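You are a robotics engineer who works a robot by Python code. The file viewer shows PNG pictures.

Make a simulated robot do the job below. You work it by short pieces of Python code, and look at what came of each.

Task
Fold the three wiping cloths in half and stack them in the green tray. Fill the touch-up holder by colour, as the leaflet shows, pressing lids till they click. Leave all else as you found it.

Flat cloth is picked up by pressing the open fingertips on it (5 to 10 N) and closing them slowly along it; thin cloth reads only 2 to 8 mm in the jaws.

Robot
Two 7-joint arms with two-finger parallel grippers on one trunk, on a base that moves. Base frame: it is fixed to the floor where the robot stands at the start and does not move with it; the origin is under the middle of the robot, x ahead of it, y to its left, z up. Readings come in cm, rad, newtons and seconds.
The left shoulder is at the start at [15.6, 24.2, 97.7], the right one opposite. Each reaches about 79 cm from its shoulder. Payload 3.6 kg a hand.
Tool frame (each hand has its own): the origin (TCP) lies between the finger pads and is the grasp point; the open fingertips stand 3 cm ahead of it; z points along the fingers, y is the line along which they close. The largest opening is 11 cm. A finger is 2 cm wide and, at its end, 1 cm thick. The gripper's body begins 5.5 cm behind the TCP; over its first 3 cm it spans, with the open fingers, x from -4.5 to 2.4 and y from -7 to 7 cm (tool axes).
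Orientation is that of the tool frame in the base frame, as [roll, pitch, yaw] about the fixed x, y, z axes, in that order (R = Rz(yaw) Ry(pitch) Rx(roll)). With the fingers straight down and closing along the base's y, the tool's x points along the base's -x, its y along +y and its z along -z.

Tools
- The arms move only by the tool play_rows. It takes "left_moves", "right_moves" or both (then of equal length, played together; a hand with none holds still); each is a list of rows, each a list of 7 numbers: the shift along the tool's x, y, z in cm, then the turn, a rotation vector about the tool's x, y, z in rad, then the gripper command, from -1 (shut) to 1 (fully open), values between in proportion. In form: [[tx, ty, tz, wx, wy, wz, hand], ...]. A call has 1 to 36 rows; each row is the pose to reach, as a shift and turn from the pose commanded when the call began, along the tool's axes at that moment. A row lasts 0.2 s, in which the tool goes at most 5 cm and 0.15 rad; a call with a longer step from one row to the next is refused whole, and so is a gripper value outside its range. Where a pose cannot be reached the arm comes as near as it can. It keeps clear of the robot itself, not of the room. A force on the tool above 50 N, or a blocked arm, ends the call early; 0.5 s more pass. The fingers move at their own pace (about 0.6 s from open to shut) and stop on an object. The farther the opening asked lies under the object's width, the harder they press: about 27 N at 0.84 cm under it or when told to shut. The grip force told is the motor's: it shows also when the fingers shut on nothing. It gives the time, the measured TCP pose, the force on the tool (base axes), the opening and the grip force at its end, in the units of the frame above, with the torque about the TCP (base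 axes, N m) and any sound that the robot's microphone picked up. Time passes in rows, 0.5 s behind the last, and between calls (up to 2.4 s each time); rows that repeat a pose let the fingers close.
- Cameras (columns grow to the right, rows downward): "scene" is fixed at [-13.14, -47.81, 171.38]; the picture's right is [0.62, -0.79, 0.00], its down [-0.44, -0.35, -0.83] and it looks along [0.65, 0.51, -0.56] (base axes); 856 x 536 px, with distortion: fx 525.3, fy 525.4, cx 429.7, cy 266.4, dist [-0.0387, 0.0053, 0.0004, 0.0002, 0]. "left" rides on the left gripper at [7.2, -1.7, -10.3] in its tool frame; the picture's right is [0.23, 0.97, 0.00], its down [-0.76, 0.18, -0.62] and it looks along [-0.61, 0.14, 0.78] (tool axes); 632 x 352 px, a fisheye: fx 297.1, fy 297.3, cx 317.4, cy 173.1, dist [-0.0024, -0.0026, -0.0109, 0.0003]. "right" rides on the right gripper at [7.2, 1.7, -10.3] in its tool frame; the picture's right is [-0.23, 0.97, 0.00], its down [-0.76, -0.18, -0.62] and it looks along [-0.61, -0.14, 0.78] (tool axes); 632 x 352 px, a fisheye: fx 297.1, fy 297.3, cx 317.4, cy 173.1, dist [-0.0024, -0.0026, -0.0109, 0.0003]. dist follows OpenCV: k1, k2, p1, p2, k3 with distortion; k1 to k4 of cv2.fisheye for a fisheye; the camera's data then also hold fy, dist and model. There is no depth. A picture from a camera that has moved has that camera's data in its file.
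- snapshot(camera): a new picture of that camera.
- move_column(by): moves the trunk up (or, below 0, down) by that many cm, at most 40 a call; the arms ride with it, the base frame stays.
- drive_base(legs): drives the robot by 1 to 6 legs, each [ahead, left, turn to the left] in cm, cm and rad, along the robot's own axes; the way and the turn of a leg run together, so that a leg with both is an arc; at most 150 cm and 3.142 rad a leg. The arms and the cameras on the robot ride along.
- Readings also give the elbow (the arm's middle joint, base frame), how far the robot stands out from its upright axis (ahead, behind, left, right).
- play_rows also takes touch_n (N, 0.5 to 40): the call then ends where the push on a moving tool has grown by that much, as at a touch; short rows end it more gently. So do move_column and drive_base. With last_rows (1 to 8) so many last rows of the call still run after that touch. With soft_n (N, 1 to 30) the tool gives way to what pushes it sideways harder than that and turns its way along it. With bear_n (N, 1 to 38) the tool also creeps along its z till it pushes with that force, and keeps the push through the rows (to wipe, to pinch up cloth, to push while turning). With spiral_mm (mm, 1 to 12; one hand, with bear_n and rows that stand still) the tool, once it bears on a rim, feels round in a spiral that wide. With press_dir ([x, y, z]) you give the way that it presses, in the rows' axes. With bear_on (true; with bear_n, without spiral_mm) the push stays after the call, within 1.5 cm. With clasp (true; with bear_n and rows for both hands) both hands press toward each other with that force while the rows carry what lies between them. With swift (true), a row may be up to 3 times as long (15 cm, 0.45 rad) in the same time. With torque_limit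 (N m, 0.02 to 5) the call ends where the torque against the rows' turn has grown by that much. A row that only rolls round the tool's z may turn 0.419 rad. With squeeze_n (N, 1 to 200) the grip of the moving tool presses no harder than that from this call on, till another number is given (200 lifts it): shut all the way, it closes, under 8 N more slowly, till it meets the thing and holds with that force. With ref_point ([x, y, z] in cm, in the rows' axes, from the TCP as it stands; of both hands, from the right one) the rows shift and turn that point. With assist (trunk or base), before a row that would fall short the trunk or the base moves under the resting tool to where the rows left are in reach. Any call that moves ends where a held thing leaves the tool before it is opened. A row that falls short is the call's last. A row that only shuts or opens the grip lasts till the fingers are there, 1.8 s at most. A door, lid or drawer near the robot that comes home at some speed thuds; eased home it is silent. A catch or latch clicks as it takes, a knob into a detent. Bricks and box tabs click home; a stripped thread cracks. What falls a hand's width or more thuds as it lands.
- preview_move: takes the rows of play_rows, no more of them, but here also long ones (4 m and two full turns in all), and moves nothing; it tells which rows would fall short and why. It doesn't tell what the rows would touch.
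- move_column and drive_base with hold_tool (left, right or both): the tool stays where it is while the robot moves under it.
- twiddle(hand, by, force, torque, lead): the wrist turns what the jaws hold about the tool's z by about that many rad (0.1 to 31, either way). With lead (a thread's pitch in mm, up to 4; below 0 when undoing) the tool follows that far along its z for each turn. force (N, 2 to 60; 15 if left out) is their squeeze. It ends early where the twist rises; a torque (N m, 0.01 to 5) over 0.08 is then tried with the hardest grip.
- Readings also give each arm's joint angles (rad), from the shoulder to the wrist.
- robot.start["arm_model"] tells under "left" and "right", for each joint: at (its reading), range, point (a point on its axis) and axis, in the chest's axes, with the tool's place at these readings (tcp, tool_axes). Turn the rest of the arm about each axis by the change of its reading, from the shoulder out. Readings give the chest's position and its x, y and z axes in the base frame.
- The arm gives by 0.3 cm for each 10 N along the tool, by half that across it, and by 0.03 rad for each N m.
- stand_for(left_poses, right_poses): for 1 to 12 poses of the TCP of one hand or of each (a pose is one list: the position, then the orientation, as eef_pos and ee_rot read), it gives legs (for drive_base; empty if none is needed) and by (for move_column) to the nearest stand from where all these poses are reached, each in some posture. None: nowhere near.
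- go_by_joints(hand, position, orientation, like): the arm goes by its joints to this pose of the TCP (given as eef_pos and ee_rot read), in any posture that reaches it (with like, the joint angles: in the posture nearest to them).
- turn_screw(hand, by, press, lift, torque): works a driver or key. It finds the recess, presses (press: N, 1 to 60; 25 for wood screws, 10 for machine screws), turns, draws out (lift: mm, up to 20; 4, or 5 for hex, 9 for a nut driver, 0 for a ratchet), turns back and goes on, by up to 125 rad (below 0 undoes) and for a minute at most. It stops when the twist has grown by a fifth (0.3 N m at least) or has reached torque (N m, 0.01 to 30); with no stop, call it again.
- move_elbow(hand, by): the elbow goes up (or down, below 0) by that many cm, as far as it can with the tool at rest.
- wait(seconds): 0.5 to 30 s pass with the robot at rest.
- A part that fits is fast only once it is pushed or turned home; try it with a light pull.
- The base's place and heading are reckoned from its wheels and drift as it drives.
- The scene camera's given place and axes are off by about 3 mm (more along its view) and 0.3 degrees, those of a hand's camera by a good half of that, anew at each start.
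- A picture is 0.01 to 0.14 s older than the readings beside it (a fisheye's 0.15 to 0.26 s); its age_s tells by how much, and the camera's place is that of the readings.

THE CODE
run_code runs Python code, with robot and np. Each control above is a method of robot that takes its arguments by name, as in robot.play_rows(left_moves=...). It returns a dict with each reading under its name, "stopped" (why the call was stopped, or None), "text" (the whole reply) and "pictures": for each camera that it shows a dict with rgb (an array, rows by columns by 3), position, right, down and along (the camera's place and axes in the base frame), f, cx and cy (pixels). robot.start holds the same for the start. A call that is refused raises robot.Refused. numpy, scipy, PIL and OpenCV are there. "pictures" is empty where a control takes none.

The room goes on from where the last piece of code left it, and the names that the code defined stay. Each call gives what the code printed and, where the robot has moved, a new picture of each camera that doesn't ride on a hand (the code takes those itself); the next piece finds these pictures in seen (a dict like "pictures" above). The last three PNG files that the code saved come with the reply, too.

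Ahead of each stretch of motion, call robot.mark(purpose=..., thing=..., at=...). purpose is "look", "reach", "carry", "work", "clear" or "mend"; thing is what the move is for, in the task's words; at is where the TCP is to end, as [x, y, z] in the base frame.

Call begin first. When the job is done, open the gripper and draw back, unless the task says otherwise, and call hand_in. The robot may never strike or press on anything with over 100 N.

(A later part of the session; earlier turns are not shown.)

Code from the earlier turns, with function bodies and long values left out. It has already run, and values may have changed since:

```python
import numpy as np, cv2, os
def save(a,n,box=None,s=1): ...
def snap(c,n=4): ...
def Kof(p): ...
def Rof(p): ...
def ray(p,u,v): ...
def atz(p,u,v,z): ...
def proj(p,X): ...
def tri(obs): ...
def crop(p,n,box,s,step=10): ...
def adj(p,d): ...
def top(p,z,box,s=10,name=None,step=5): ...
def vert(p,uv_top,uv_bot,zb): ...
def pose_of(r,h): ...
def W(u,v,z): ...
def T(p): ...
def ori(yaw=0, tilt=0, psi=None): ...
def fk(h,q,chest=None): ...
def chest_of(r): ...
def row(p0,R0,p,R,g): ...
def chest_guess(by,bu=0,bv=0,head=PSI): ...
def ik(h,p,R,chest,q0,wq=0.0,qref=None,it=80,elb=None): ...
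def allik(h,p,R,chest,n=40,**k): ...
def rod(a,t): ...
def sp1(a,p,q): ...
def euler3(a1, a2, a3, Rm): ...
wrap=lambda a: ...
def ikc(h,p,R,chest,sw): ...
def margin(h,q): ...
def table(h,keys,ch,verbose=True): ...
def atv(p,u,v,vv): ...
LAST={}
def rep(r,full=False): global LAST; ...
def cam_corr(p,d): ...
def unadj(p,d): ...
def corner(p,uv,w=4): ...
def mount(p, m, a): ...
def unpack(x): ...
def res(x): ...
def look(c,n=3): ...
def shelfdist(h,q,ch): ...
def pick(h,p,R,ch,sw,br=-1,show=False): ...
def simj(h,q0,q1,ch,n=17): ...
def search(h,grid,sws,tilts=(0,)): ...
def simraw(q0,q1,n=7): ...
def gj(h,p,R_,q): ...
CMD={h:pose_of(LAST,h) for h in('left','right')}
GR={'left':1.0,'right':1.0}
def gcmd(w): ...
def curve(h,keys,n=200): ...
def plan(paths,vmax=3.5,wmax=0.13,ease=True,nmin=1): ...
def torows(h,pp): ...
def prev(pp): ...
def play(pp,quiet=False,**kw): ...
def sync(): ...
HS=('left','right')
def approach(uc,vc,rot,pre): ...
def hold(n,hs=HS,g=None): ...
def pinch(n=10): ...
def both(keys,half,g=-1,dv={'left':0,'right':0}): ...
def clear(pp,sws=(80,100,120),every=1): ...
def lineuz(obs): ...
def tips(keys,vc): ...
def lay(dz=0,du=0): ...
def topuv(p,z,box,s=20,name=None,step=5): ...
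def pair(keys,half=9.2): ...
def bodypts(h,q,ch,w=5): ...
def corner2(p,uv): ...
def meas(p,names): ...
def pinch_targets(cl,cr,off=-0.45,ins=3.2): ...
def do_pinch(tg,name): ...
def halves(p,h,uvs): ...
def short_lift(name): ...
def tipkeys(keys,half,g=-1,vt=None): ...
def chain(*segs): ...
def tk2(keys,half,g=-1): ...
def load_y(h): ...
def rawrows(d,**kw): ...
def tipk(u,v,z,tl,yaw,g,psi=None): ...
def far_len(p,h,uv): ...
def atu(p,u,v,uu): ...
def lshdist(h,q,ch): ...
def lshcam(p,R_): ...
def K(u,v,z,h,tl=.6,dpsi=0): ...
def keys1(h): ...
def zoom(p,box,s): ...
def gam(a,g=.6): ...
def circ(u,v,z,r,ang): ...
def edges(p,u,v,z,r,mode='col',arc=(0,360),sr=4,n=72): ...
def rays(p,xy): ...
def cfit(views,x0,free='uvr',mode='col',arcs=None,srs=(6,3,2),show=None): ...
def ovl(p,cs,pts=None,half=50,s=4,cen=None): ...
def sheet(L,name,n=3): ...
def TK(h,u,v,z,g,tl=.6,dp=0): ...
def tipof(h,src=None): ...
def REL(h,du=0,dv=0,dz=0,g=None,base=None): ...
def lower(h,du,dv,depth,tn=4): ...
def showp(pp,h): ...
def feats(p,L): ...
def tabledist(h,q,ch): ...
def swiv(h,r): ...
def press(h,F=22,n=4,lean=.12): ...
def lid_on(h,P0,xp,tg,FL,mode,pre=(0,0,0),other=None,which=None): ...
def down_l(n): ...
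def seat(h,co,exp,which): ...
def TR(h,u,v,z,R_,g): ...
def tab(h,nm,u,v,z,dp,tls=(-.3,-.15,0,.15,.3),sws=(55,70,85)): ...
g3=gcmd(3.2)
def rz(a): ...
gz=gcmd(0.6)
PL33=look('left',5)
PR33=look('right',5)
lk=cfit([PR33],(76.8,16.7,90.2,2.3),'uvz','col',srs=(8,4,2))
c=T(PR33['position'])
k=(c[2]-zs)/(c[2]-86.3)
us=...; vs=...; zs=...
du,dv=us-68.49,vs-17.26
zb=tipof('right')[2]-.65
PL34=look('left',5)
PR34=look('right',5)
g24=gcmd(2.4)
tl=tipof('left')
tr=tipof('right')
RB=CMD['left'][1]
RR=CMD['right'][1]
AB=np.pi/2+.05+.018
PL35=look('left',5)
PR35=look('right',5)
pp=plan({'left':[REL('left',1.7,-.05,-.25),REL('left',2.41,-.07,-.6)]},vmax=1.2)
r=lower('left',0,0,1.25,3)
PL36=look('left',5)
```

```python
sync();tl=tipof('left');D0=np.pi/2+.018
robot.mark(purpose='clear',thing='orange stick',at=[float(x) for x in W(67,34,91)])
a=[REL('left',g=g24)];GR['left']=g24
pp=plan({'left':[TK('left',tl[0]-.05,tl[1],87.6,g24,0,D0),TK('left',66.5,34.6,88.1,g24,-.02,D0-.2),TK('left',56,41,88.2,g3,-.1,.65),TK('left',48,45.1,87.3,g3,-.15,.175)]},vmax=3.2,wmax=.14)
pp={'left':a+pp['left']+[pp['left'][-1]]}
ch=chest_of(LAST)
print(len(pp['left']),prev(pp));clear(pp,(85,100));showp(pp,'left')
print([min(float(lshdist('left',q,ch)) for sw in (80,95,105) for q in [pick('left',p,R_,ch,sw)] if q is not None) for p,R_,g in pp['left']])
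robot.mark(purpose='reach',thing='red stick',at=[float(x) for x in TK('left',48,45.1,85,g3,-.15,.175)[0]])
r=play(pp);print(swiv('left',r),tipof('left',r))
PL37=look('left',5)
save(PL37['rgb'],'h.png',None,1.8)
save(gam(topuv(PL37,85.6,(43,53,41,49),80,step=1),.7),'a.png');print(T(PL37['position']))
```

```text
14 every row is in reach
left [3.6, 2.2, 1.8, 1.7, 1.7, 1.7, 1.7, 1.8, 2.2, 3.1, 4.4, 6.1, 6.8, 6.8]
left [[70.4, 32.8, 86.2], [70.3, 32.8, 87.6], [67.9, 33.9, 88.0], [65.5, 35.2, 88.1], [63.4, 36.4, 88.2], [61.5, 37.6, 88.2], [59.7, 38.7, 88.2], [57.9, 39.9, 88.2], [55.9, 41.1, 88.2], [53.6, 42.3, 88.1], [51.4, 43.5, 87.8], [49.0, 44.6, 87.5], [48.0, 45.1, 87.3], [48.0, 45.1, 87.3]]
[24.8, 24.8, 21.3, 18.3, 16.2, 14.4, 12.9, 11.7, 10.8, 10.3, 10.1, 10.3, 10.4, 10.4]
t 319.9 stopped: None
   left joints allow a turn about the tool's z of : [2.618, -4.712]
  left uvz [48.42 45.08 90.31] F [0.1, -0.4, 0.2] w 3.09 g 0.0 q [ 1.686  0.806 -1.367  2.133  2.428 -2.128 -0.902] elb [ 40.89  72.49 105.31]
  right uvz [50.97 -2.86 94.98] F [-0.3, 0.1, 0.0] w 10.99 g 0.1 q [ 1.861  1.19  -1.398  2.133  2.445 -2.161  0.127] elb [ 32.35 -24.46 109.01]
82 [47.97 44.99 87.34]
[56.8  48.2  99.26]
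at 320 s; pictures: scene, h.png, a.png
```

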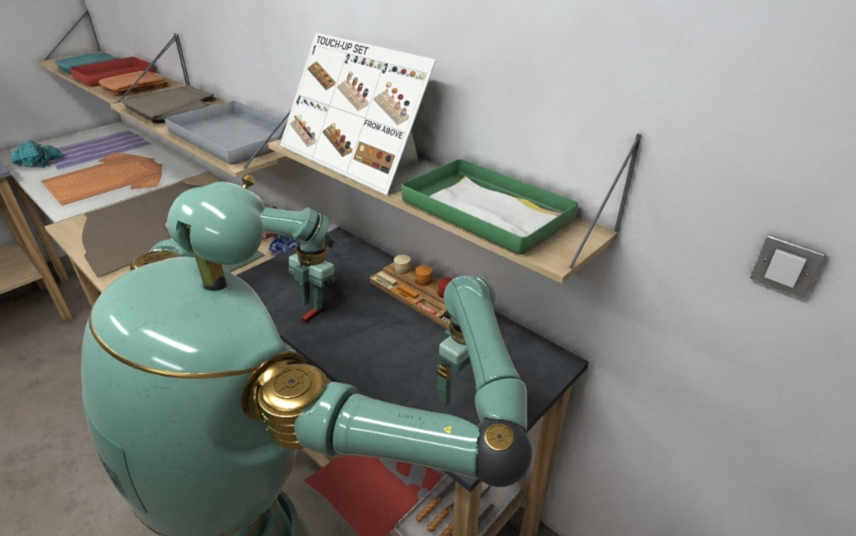

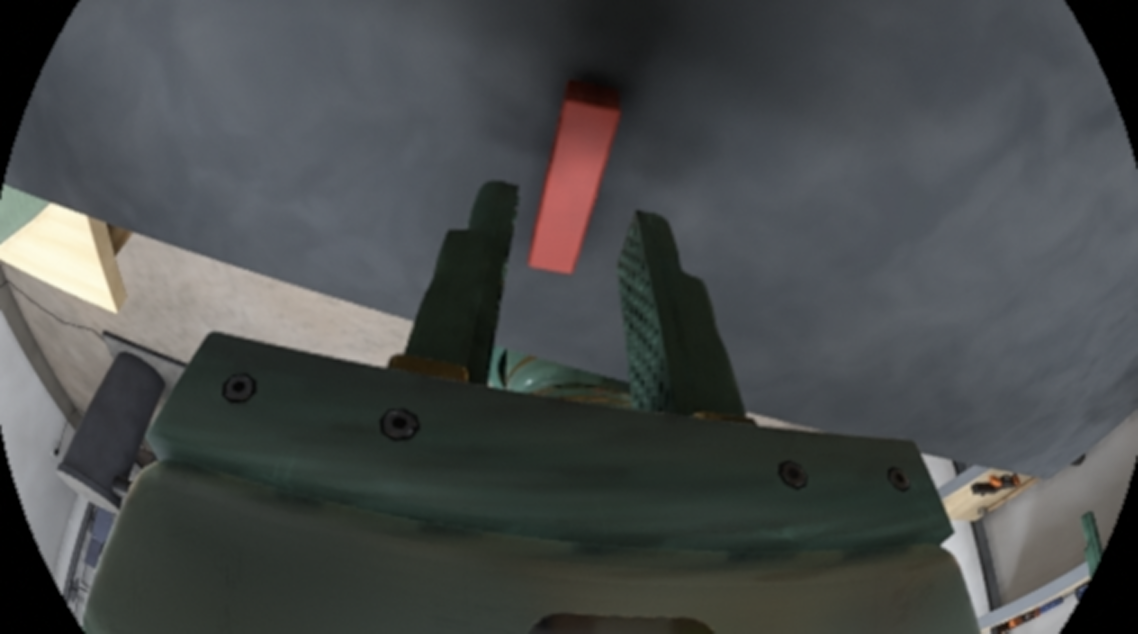

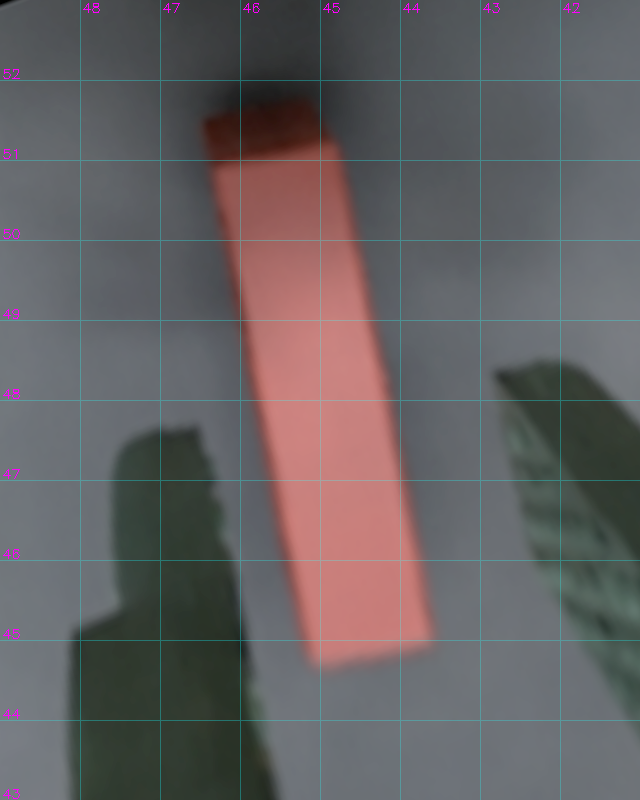

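```python
sync()
k=TK('left',48.0,45.03,85.05,g3,-.15,.188)
pp=plan({'left':[k]},vmax=1.0);pp['left']+=[k]+[(k[0],k[1],gz)]*2
r=play(pp);print(tipof('left',r))
assert 1.1<r['left_width']<1.8
sync();tl=tipof('left');RB=CMD['left'][1];AB=np.pi/2-.188+.018
pp=plan({'left':[TR('left',tl[0],tl[1],86.5,RB,gz),TR('left',50.5,42.3,87.9,rz(AB*.17)*RB,gz),TR('left',61,30.5,88.1,rz(AB*.72)*RB,gz),TR('left',68.1,24.6,87.95,rz(AB)*RB,gz)]},vmax=3.2,wmax=.14)
pp['left']+=[pp['left'][-1]]
print(len(pp['left']),prev(pp));clear(pp,(80,95));showp(pp,'left')
robot.mark(purpose='carry',thing='red stick',at=[float(x) for x in TR('left',70.55,24.55,86.2,rz(AB)*RB,gz)[0]])
r=play(pp);print(swiv('left',r),tipof('left',r))
PL38=look('left',5)
save(PL38['rgb'],'h.png',None,1.8)
save(np.vstack([gam(topuv(PL38,86.0,(65,74,16,34),60,step=1),.7),gam(topuv(PL38,tipof('left',r)[2]+.68,(65,74,16,34),60,step=1),.7)]),'b.png')
print(T(PL38['position']),cfit([PL38],(76.55,32.9,90,2.3),'uvz','rdown',srs=(8,4,2)))
```

```text
t 321.7 stopped: None
   left_mean force : [0.4, -0.33, 0.25]
   right_mean force : [-0.29, 0.02, -0.01]
   left joints allow a turn about the tool's z of : [2.618, -4.712]
  left uvz [48.43 45.09 88.  ] F [1.0, -0.5, 0.8] w 1.5 g 24.6 q [ 1.623  0.805 -1.372  2.133  2.344 -2.103 -0.915] elb [ 40.69  72.35 103.81]
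  right uvz [50.97 -2.86 94.98] F [-0.3, 0.1, 0.0] w 10.99 g 0.0 q [ 1.861  1.19  -1.398  2.133  2.443 -2.161  0.127] elb [ 32.35 -24.46 109.01]
[48.   45.02 85.03]
13 every row is in reach
left [7.3, 5.8, 4.5, 3.6, 2.8, 2.2, 2.0, 1.9, 1.9, 2.0, 2.1, 2.1, 2.1]
left [[48.0, 45.0, 86.5], [49.2, 43.8, 87.6], [50.9, 41.8, 87.9], [52.6, 39.9, 88.0], [54.3, 37.9, 88.0], [56.1, 35.7, 88.1], [58.1, 33.5, 88.1], [60.1, 31.4, 88.1], [62.3, 29.3, 88.1], [64.6, 27.3, 88.0], [67.1, 25.4, 88.0], [68.1, 24.6, 88.0], [68.1, 24.6, 88.0]]
t 324.7 stopped: None
   left joints allow a turn about the tool's z of : [3.142, -3.316]
  left uvz [68.07 24.99 90.93] F [0.3, -0.4, 0.0] w 1.5 g 24.3 q [ 1.84   0.014 -1.524  0.967  2.206 -1.803 -0.047] elb [ 48.74  49.49 108.5 ]
  right uvz [50.98 -2.86 94.98] F [-0.5, 0.1, 0.2] w 10.99 g 0.0 q [ 1.861  1.19  -1.398  2.133  2.443 -2.161  0.127] elb [ 32.35 -24.46 109.01]
88 [68.07 24.54 87.96]
[66.4  33.69 99.87] (array([76.581, 32.863, 90.015,  2.3  ]), 68, 71)
at 325 s; pictures: scene, h.png, b.png
```

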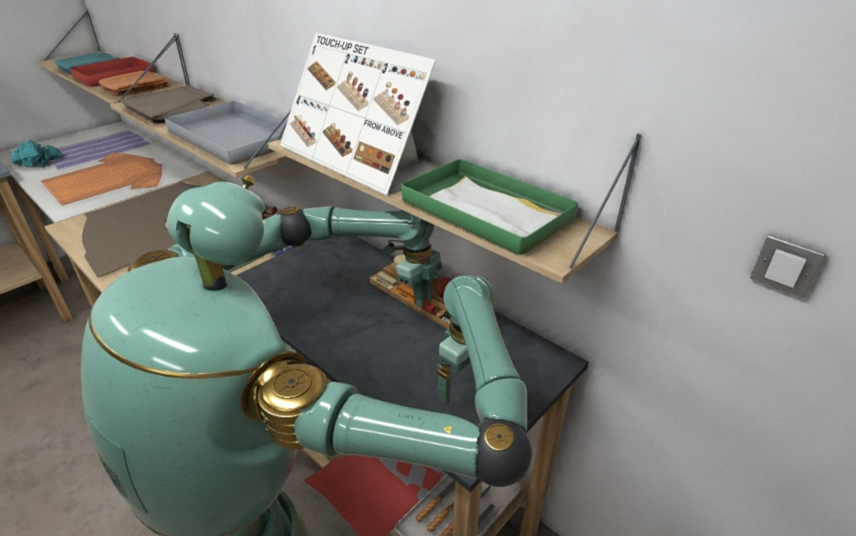

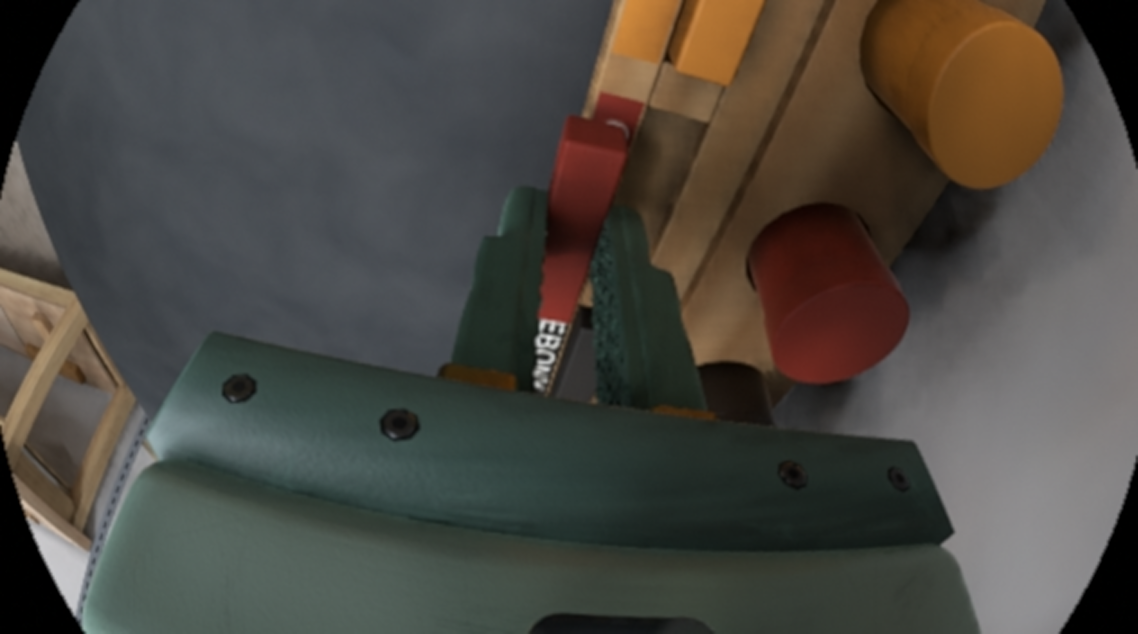

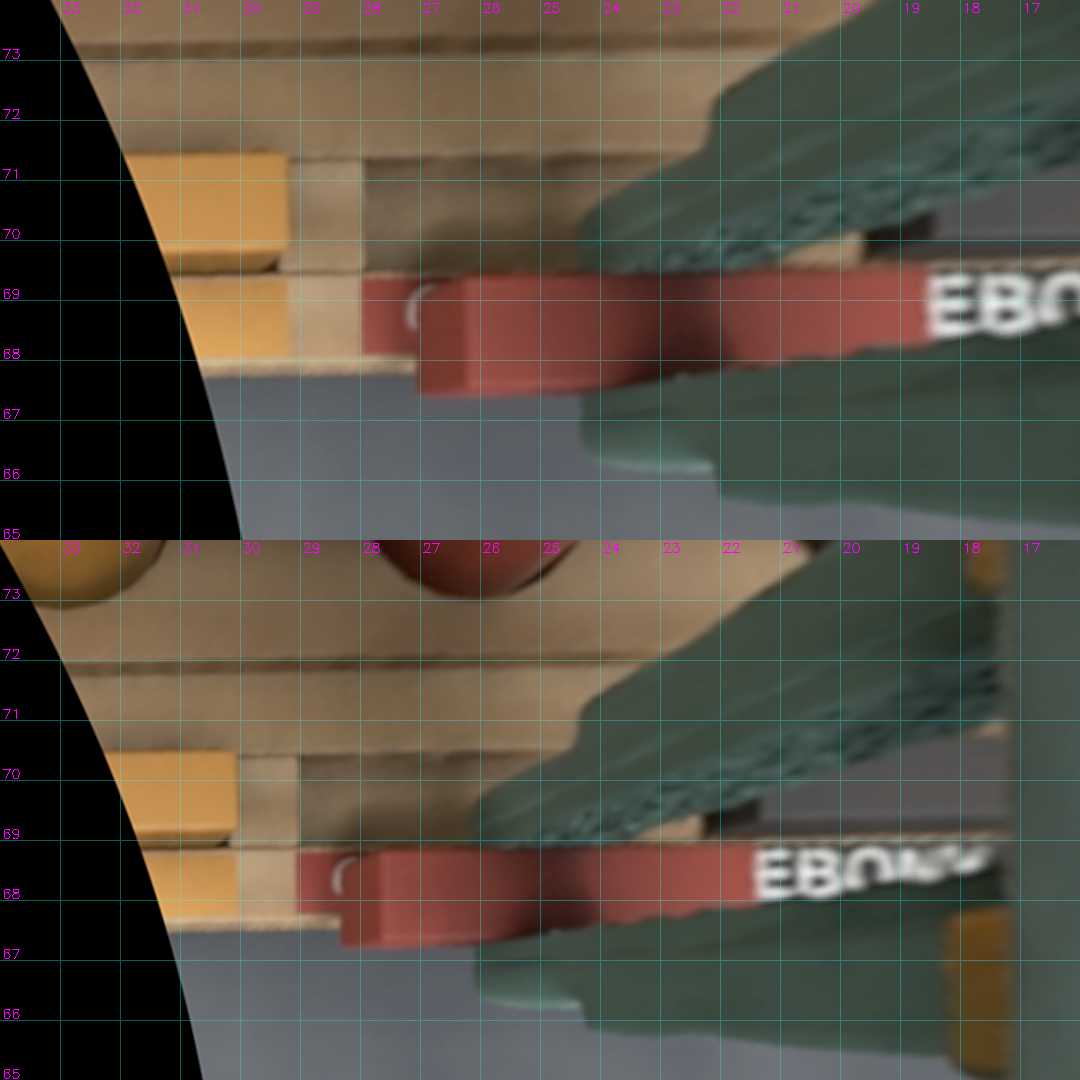

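```python
sync()
pp=plan({'left':[REL('left',1.7,.02,-.25),REL('left',2.41,.04,-.6)]},vmax=1.2)
r=play(pp)
r=lower('left',0,0,1.15,3)
PL39=look('left',5);print(tipof('left',r))
save(PL39['rgb'],'h.png',None,1.8)
save(gam(topuv(PL39,86.0,(66,75,18,32),70,step=1),.6),'b.png')
```

```text
t 326.1 stopped: None
   left joints allow a turn about the tool's z of : [2.967, -3.491]
  left uvz [70.49 25.06 90.3 ] F [0.3, 0.0, -0.2] w 1.5 g 24.8 q [ 1.822 -0.073 -1.501  0.744  2.192 -1.82  -0.176] elb [ 48.47  46.74 108.01]
  right uvz [50.98 -2.86 94.98] F [-0.5, 0.1, 0.3] w 10.99 g 0.1 q [ 1.861  1.19  -1.398  2.133  2.443 -2.161  0.127] elb [ 32.35 -24.46 109.01]
t 327.7 stopped: stopped in row 5 (left hand): the force on the tool changed by as much as was asked; the commanded pose now lies on the row's line, as far along as the tool got
   left joints allow a turn about the tool's z of : [2.793, -3.491]
   stopped in row 5 (left hand) : the force on the tool changed by as much as was asked; the commanded pose now lies on the row's line, as far along as the tool got
  left uvz [70.55 25.06 89.22] F [0.3, -0.4, 0.2] w 1.5 g 24.5 q [ 1.803 -0.077 -1.501  0.738  2.169 -1.801 -0.19 ] elb [ 48.49  46.63 107.4 ]
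  right uvz [50.97 -2.87 94.97] F [-0.6, 0.0, 0.1] w 10.99 g 0.1 q [ 1.861  1.19  -1.398  2.133  2.445 -2.161  0.127] elb [ 32.35 -24.46 109.01]
sank 1.08 [70.55 24.61 86.25]
[70.55 24.61 86.25]
at 328 s; pictures: scene, h.png, b.png
```

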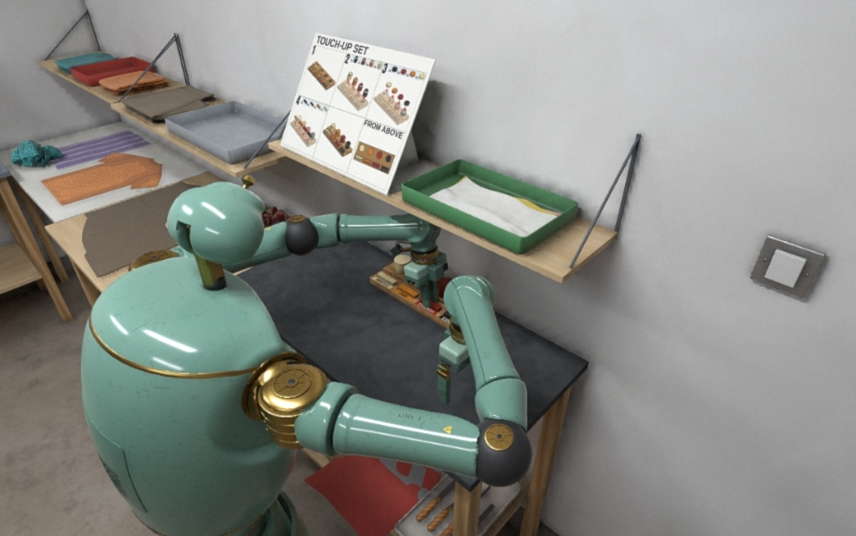

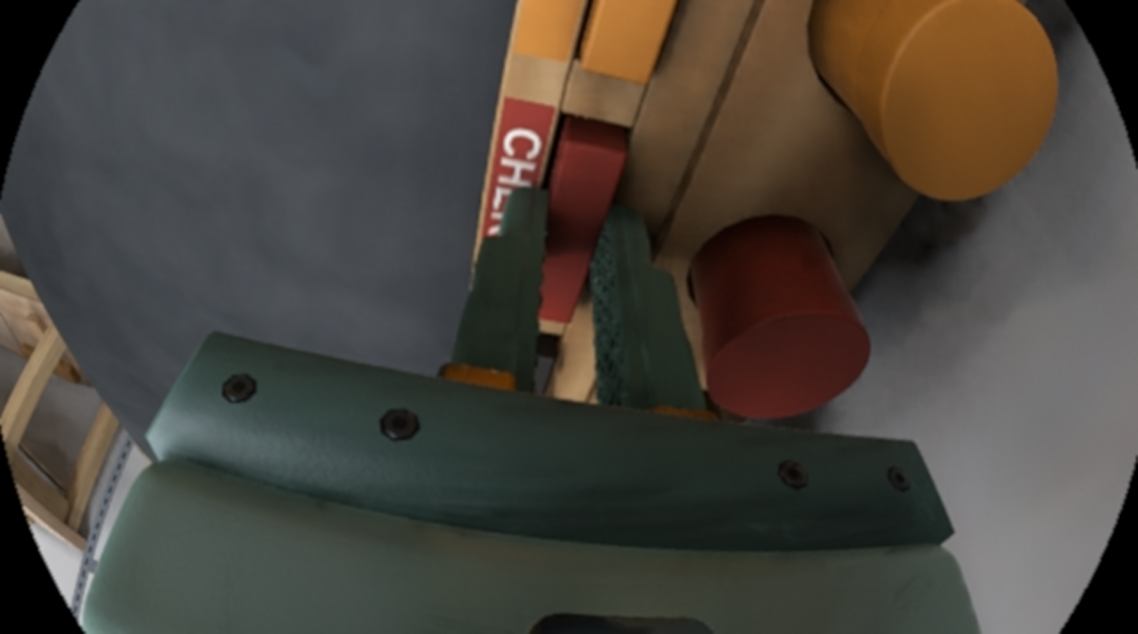

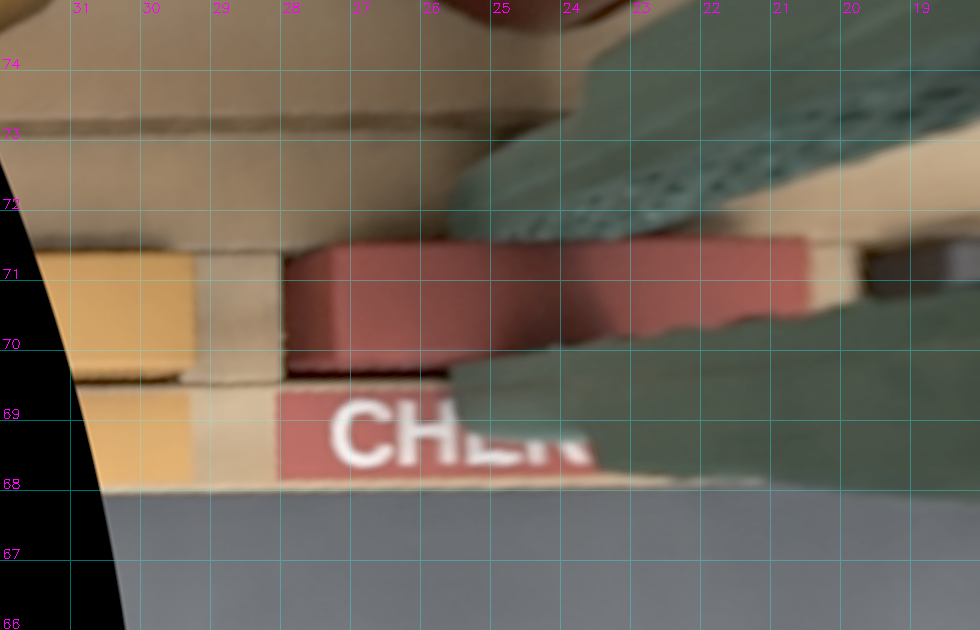

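```python
sync();tl=tipof('left');RB=CMD['left'][1]
robot.mark(purpose='clear',thing='red stick',at=[float(x) for x in W(51,42,94)])
a=[REL('left',g=g24)];GR['left']=g24
pp=plan({'left':[TR('left',tl[0]-.05,tl[1],87.7,RB,g24),TR('left',66,27.5,88.2,RB,gcmd(3.2)),TR('left',55,37,88.8,RB,gcmd(8)),TR('left',51,42,91,RB,1)]},vmax=3.2,wmax=.14)
pp={'left':a+pp['left']+[pp['left'][-1]]}
ch=chest_of(LAST)
print(len(pp['left']),prev(pp));clear(pp,(80,95))
print([min(float(lshdist('left',q,ch)) for sw in (80,95,105) for q in [pick('left',p,R_,ch,sw)] if q is not None) for p,R_,g in pp['left']])
r=play(pp)
PL40=look('left',6);PR40=look('right',6);PS2=look('scene',8)
save(np.vstack([PL40['rgb'],PR40['rgb']]),'h.png',None,1.8)
crop(PS2,'a.png',(355,235,505,345),7,20)
crop(PS2,'b.png',(390,140,590,265),6,20)
```

```text
13 every row is in reach
left [3.7, 2.4, 2.0, 1.8, 1.7, 1.6, 1.6, 2.2, 3.1, 3.8, 4.5, 4.8, 4.8]
[30.5, 30.4, 26.1, 22.6, 19.7, 17.1, 14.8, 12.8, 11.2, 10.3, 10.4, 10.5, 10.5]
t 330.7 stopped: None
   left joints allow a turn about the tool's z of : [4.014, -3.316]
  left uvz [50.91 42.41 93.96] F [0.1, -0.5, 0.1] w 11.01 g 0.0 q [ 1.937  0.808 -1.531  2.133  2.288 -1.789  0.326] elb [ 40.88  72.38 110.72]
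  right uvz [50.96 -2.87 94.97] F [-0.3, 0.0, -0.1] w 10.99 g 0.2 q [ 1.859  1.19  -1.398  2.133  2.443 -2.161  0.127] elb [ 32.35 -24.46 109.01]
at 331 s; pictures: scene, h.png, a.png, b.png
```

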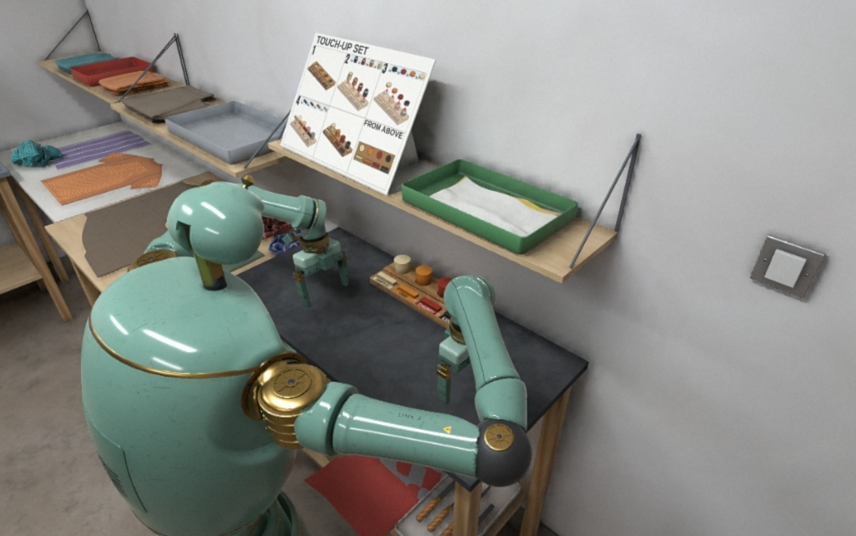

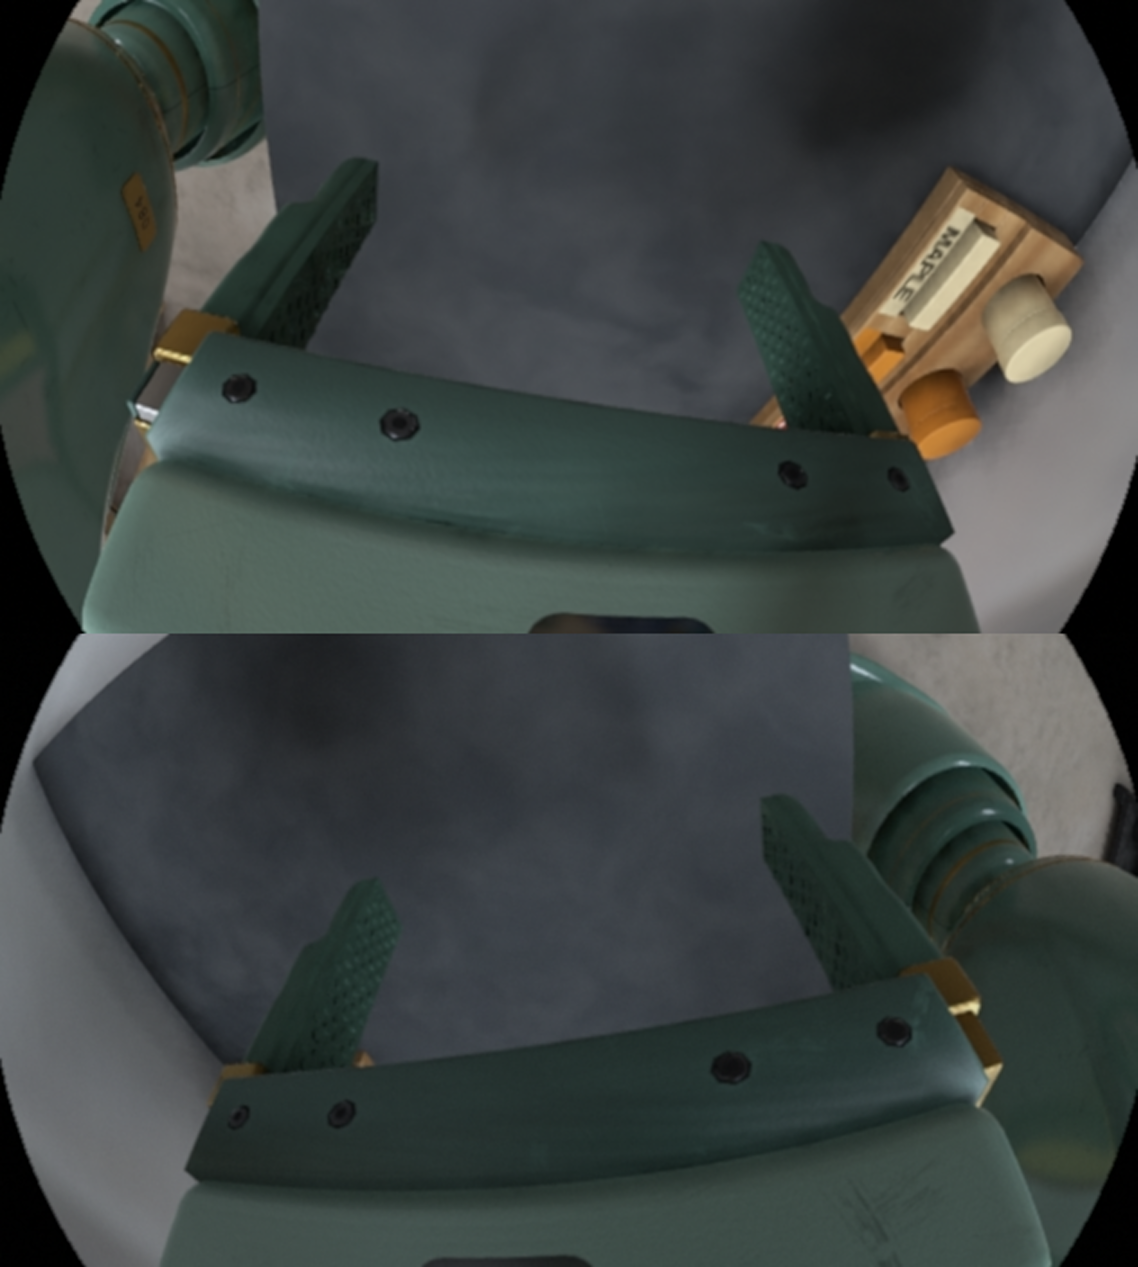

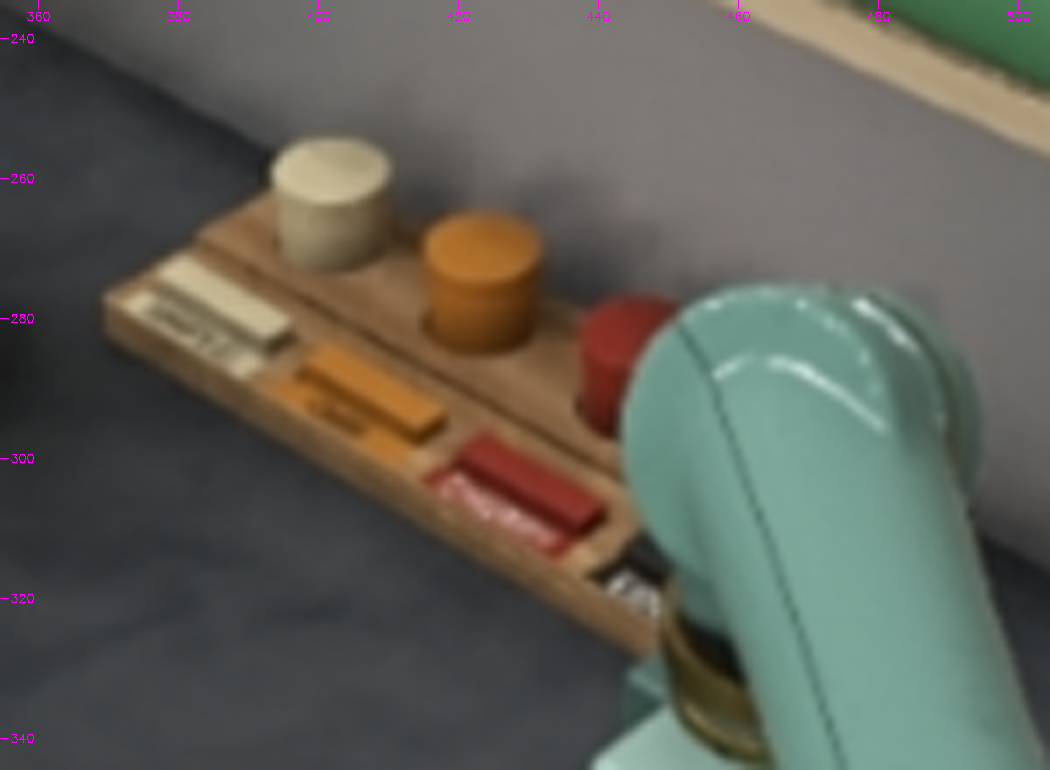

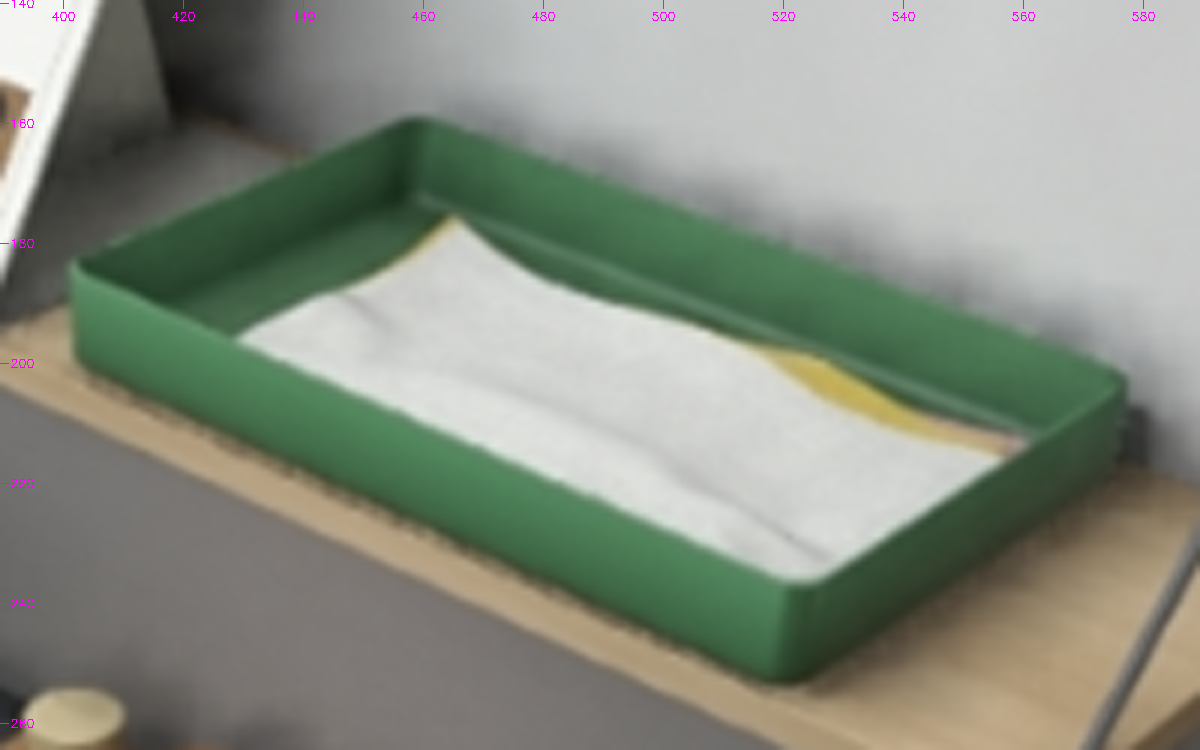

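```python
a=robot.start['pictures']['scene']['rgb'].astype(float);b=PS2['rgb'].astype(float)
b2=b*(np.median(a,axis=(0,1))/np.median(b,axis=(0,1)))
d=cv2.GaussianBlur(np.abs(a-b2).max(2).astype(np.float32),(0,0),1)
save(np.vstack([a.astype(np.uint8),np.repeat(np.clip(d*4,0,255).astype(np.uint8)[...,None],3,2)]),'a.png',None,1.2)
save(np.hstack([gam(zoom(PL38,(280,150,360,230),7),.6),gam(zoom(PL39,(270,150,350,230),7),.6)]),'b.png')
```

```text
at 331 s; pictures: a.png, b.png
```

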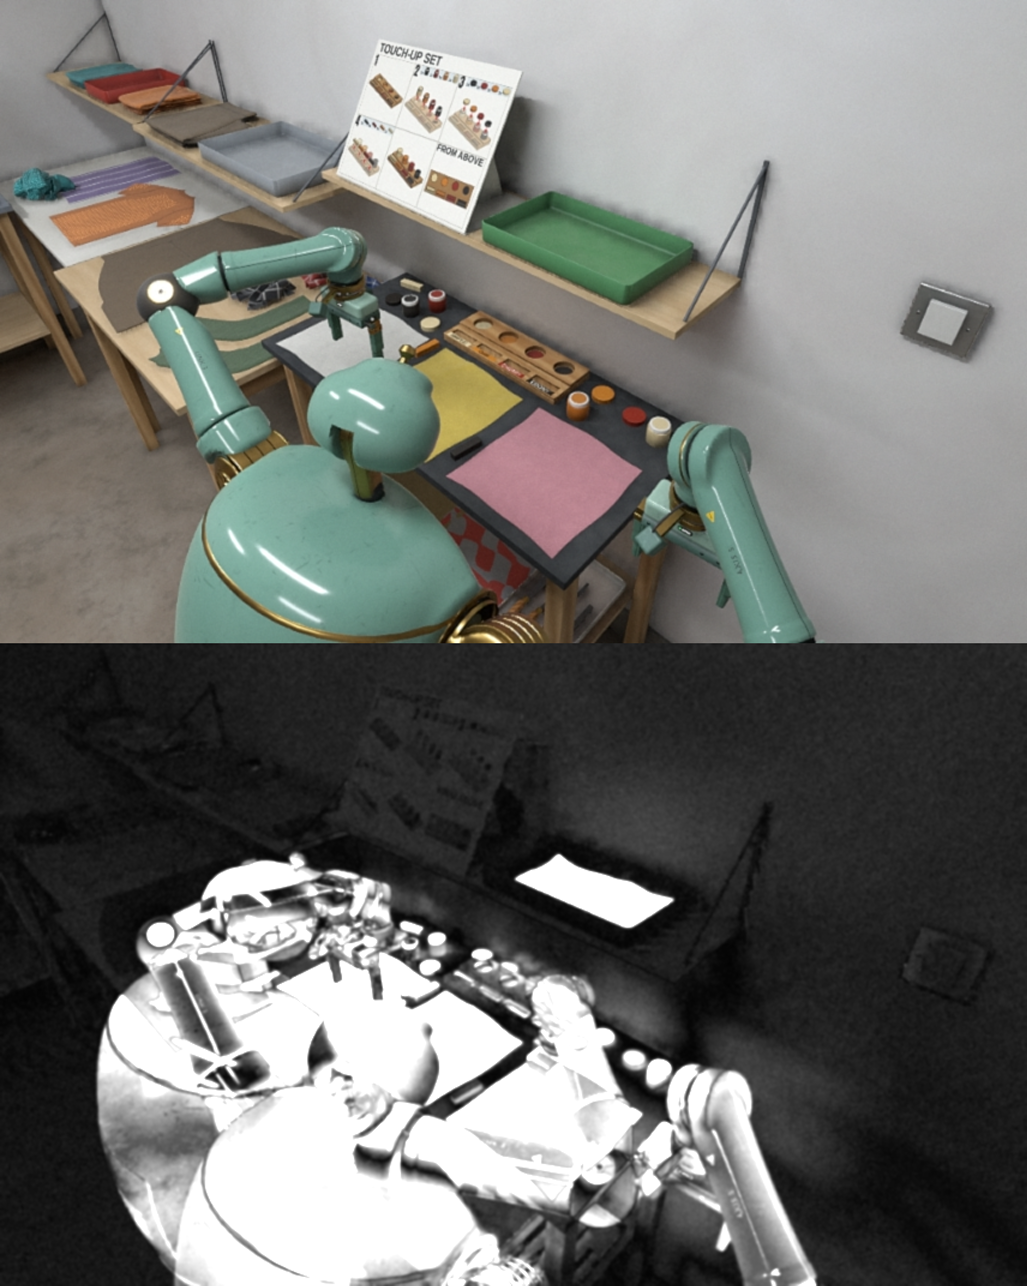

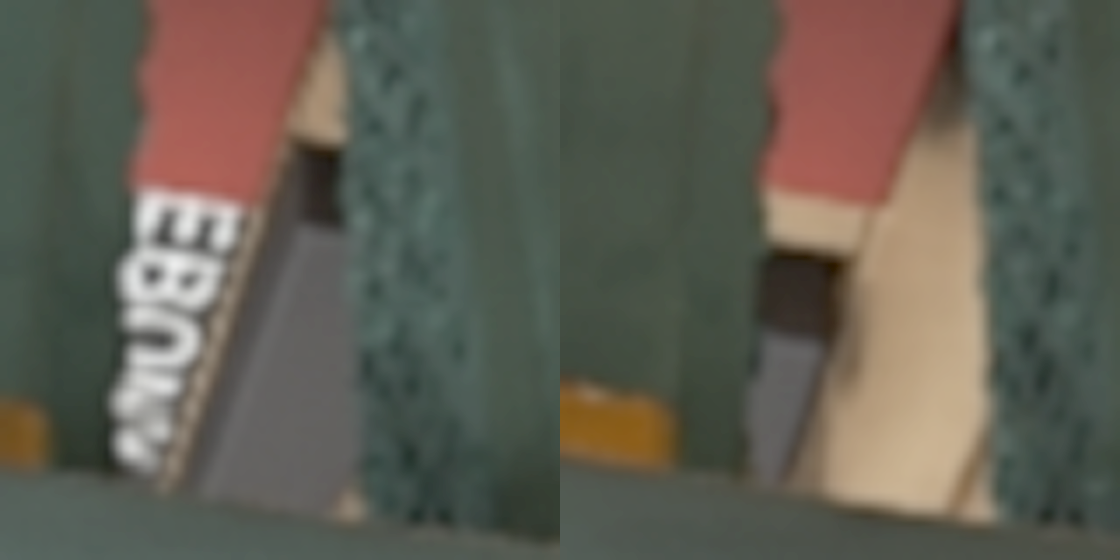

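Request:
hand_in()

```text
Handed in.
```

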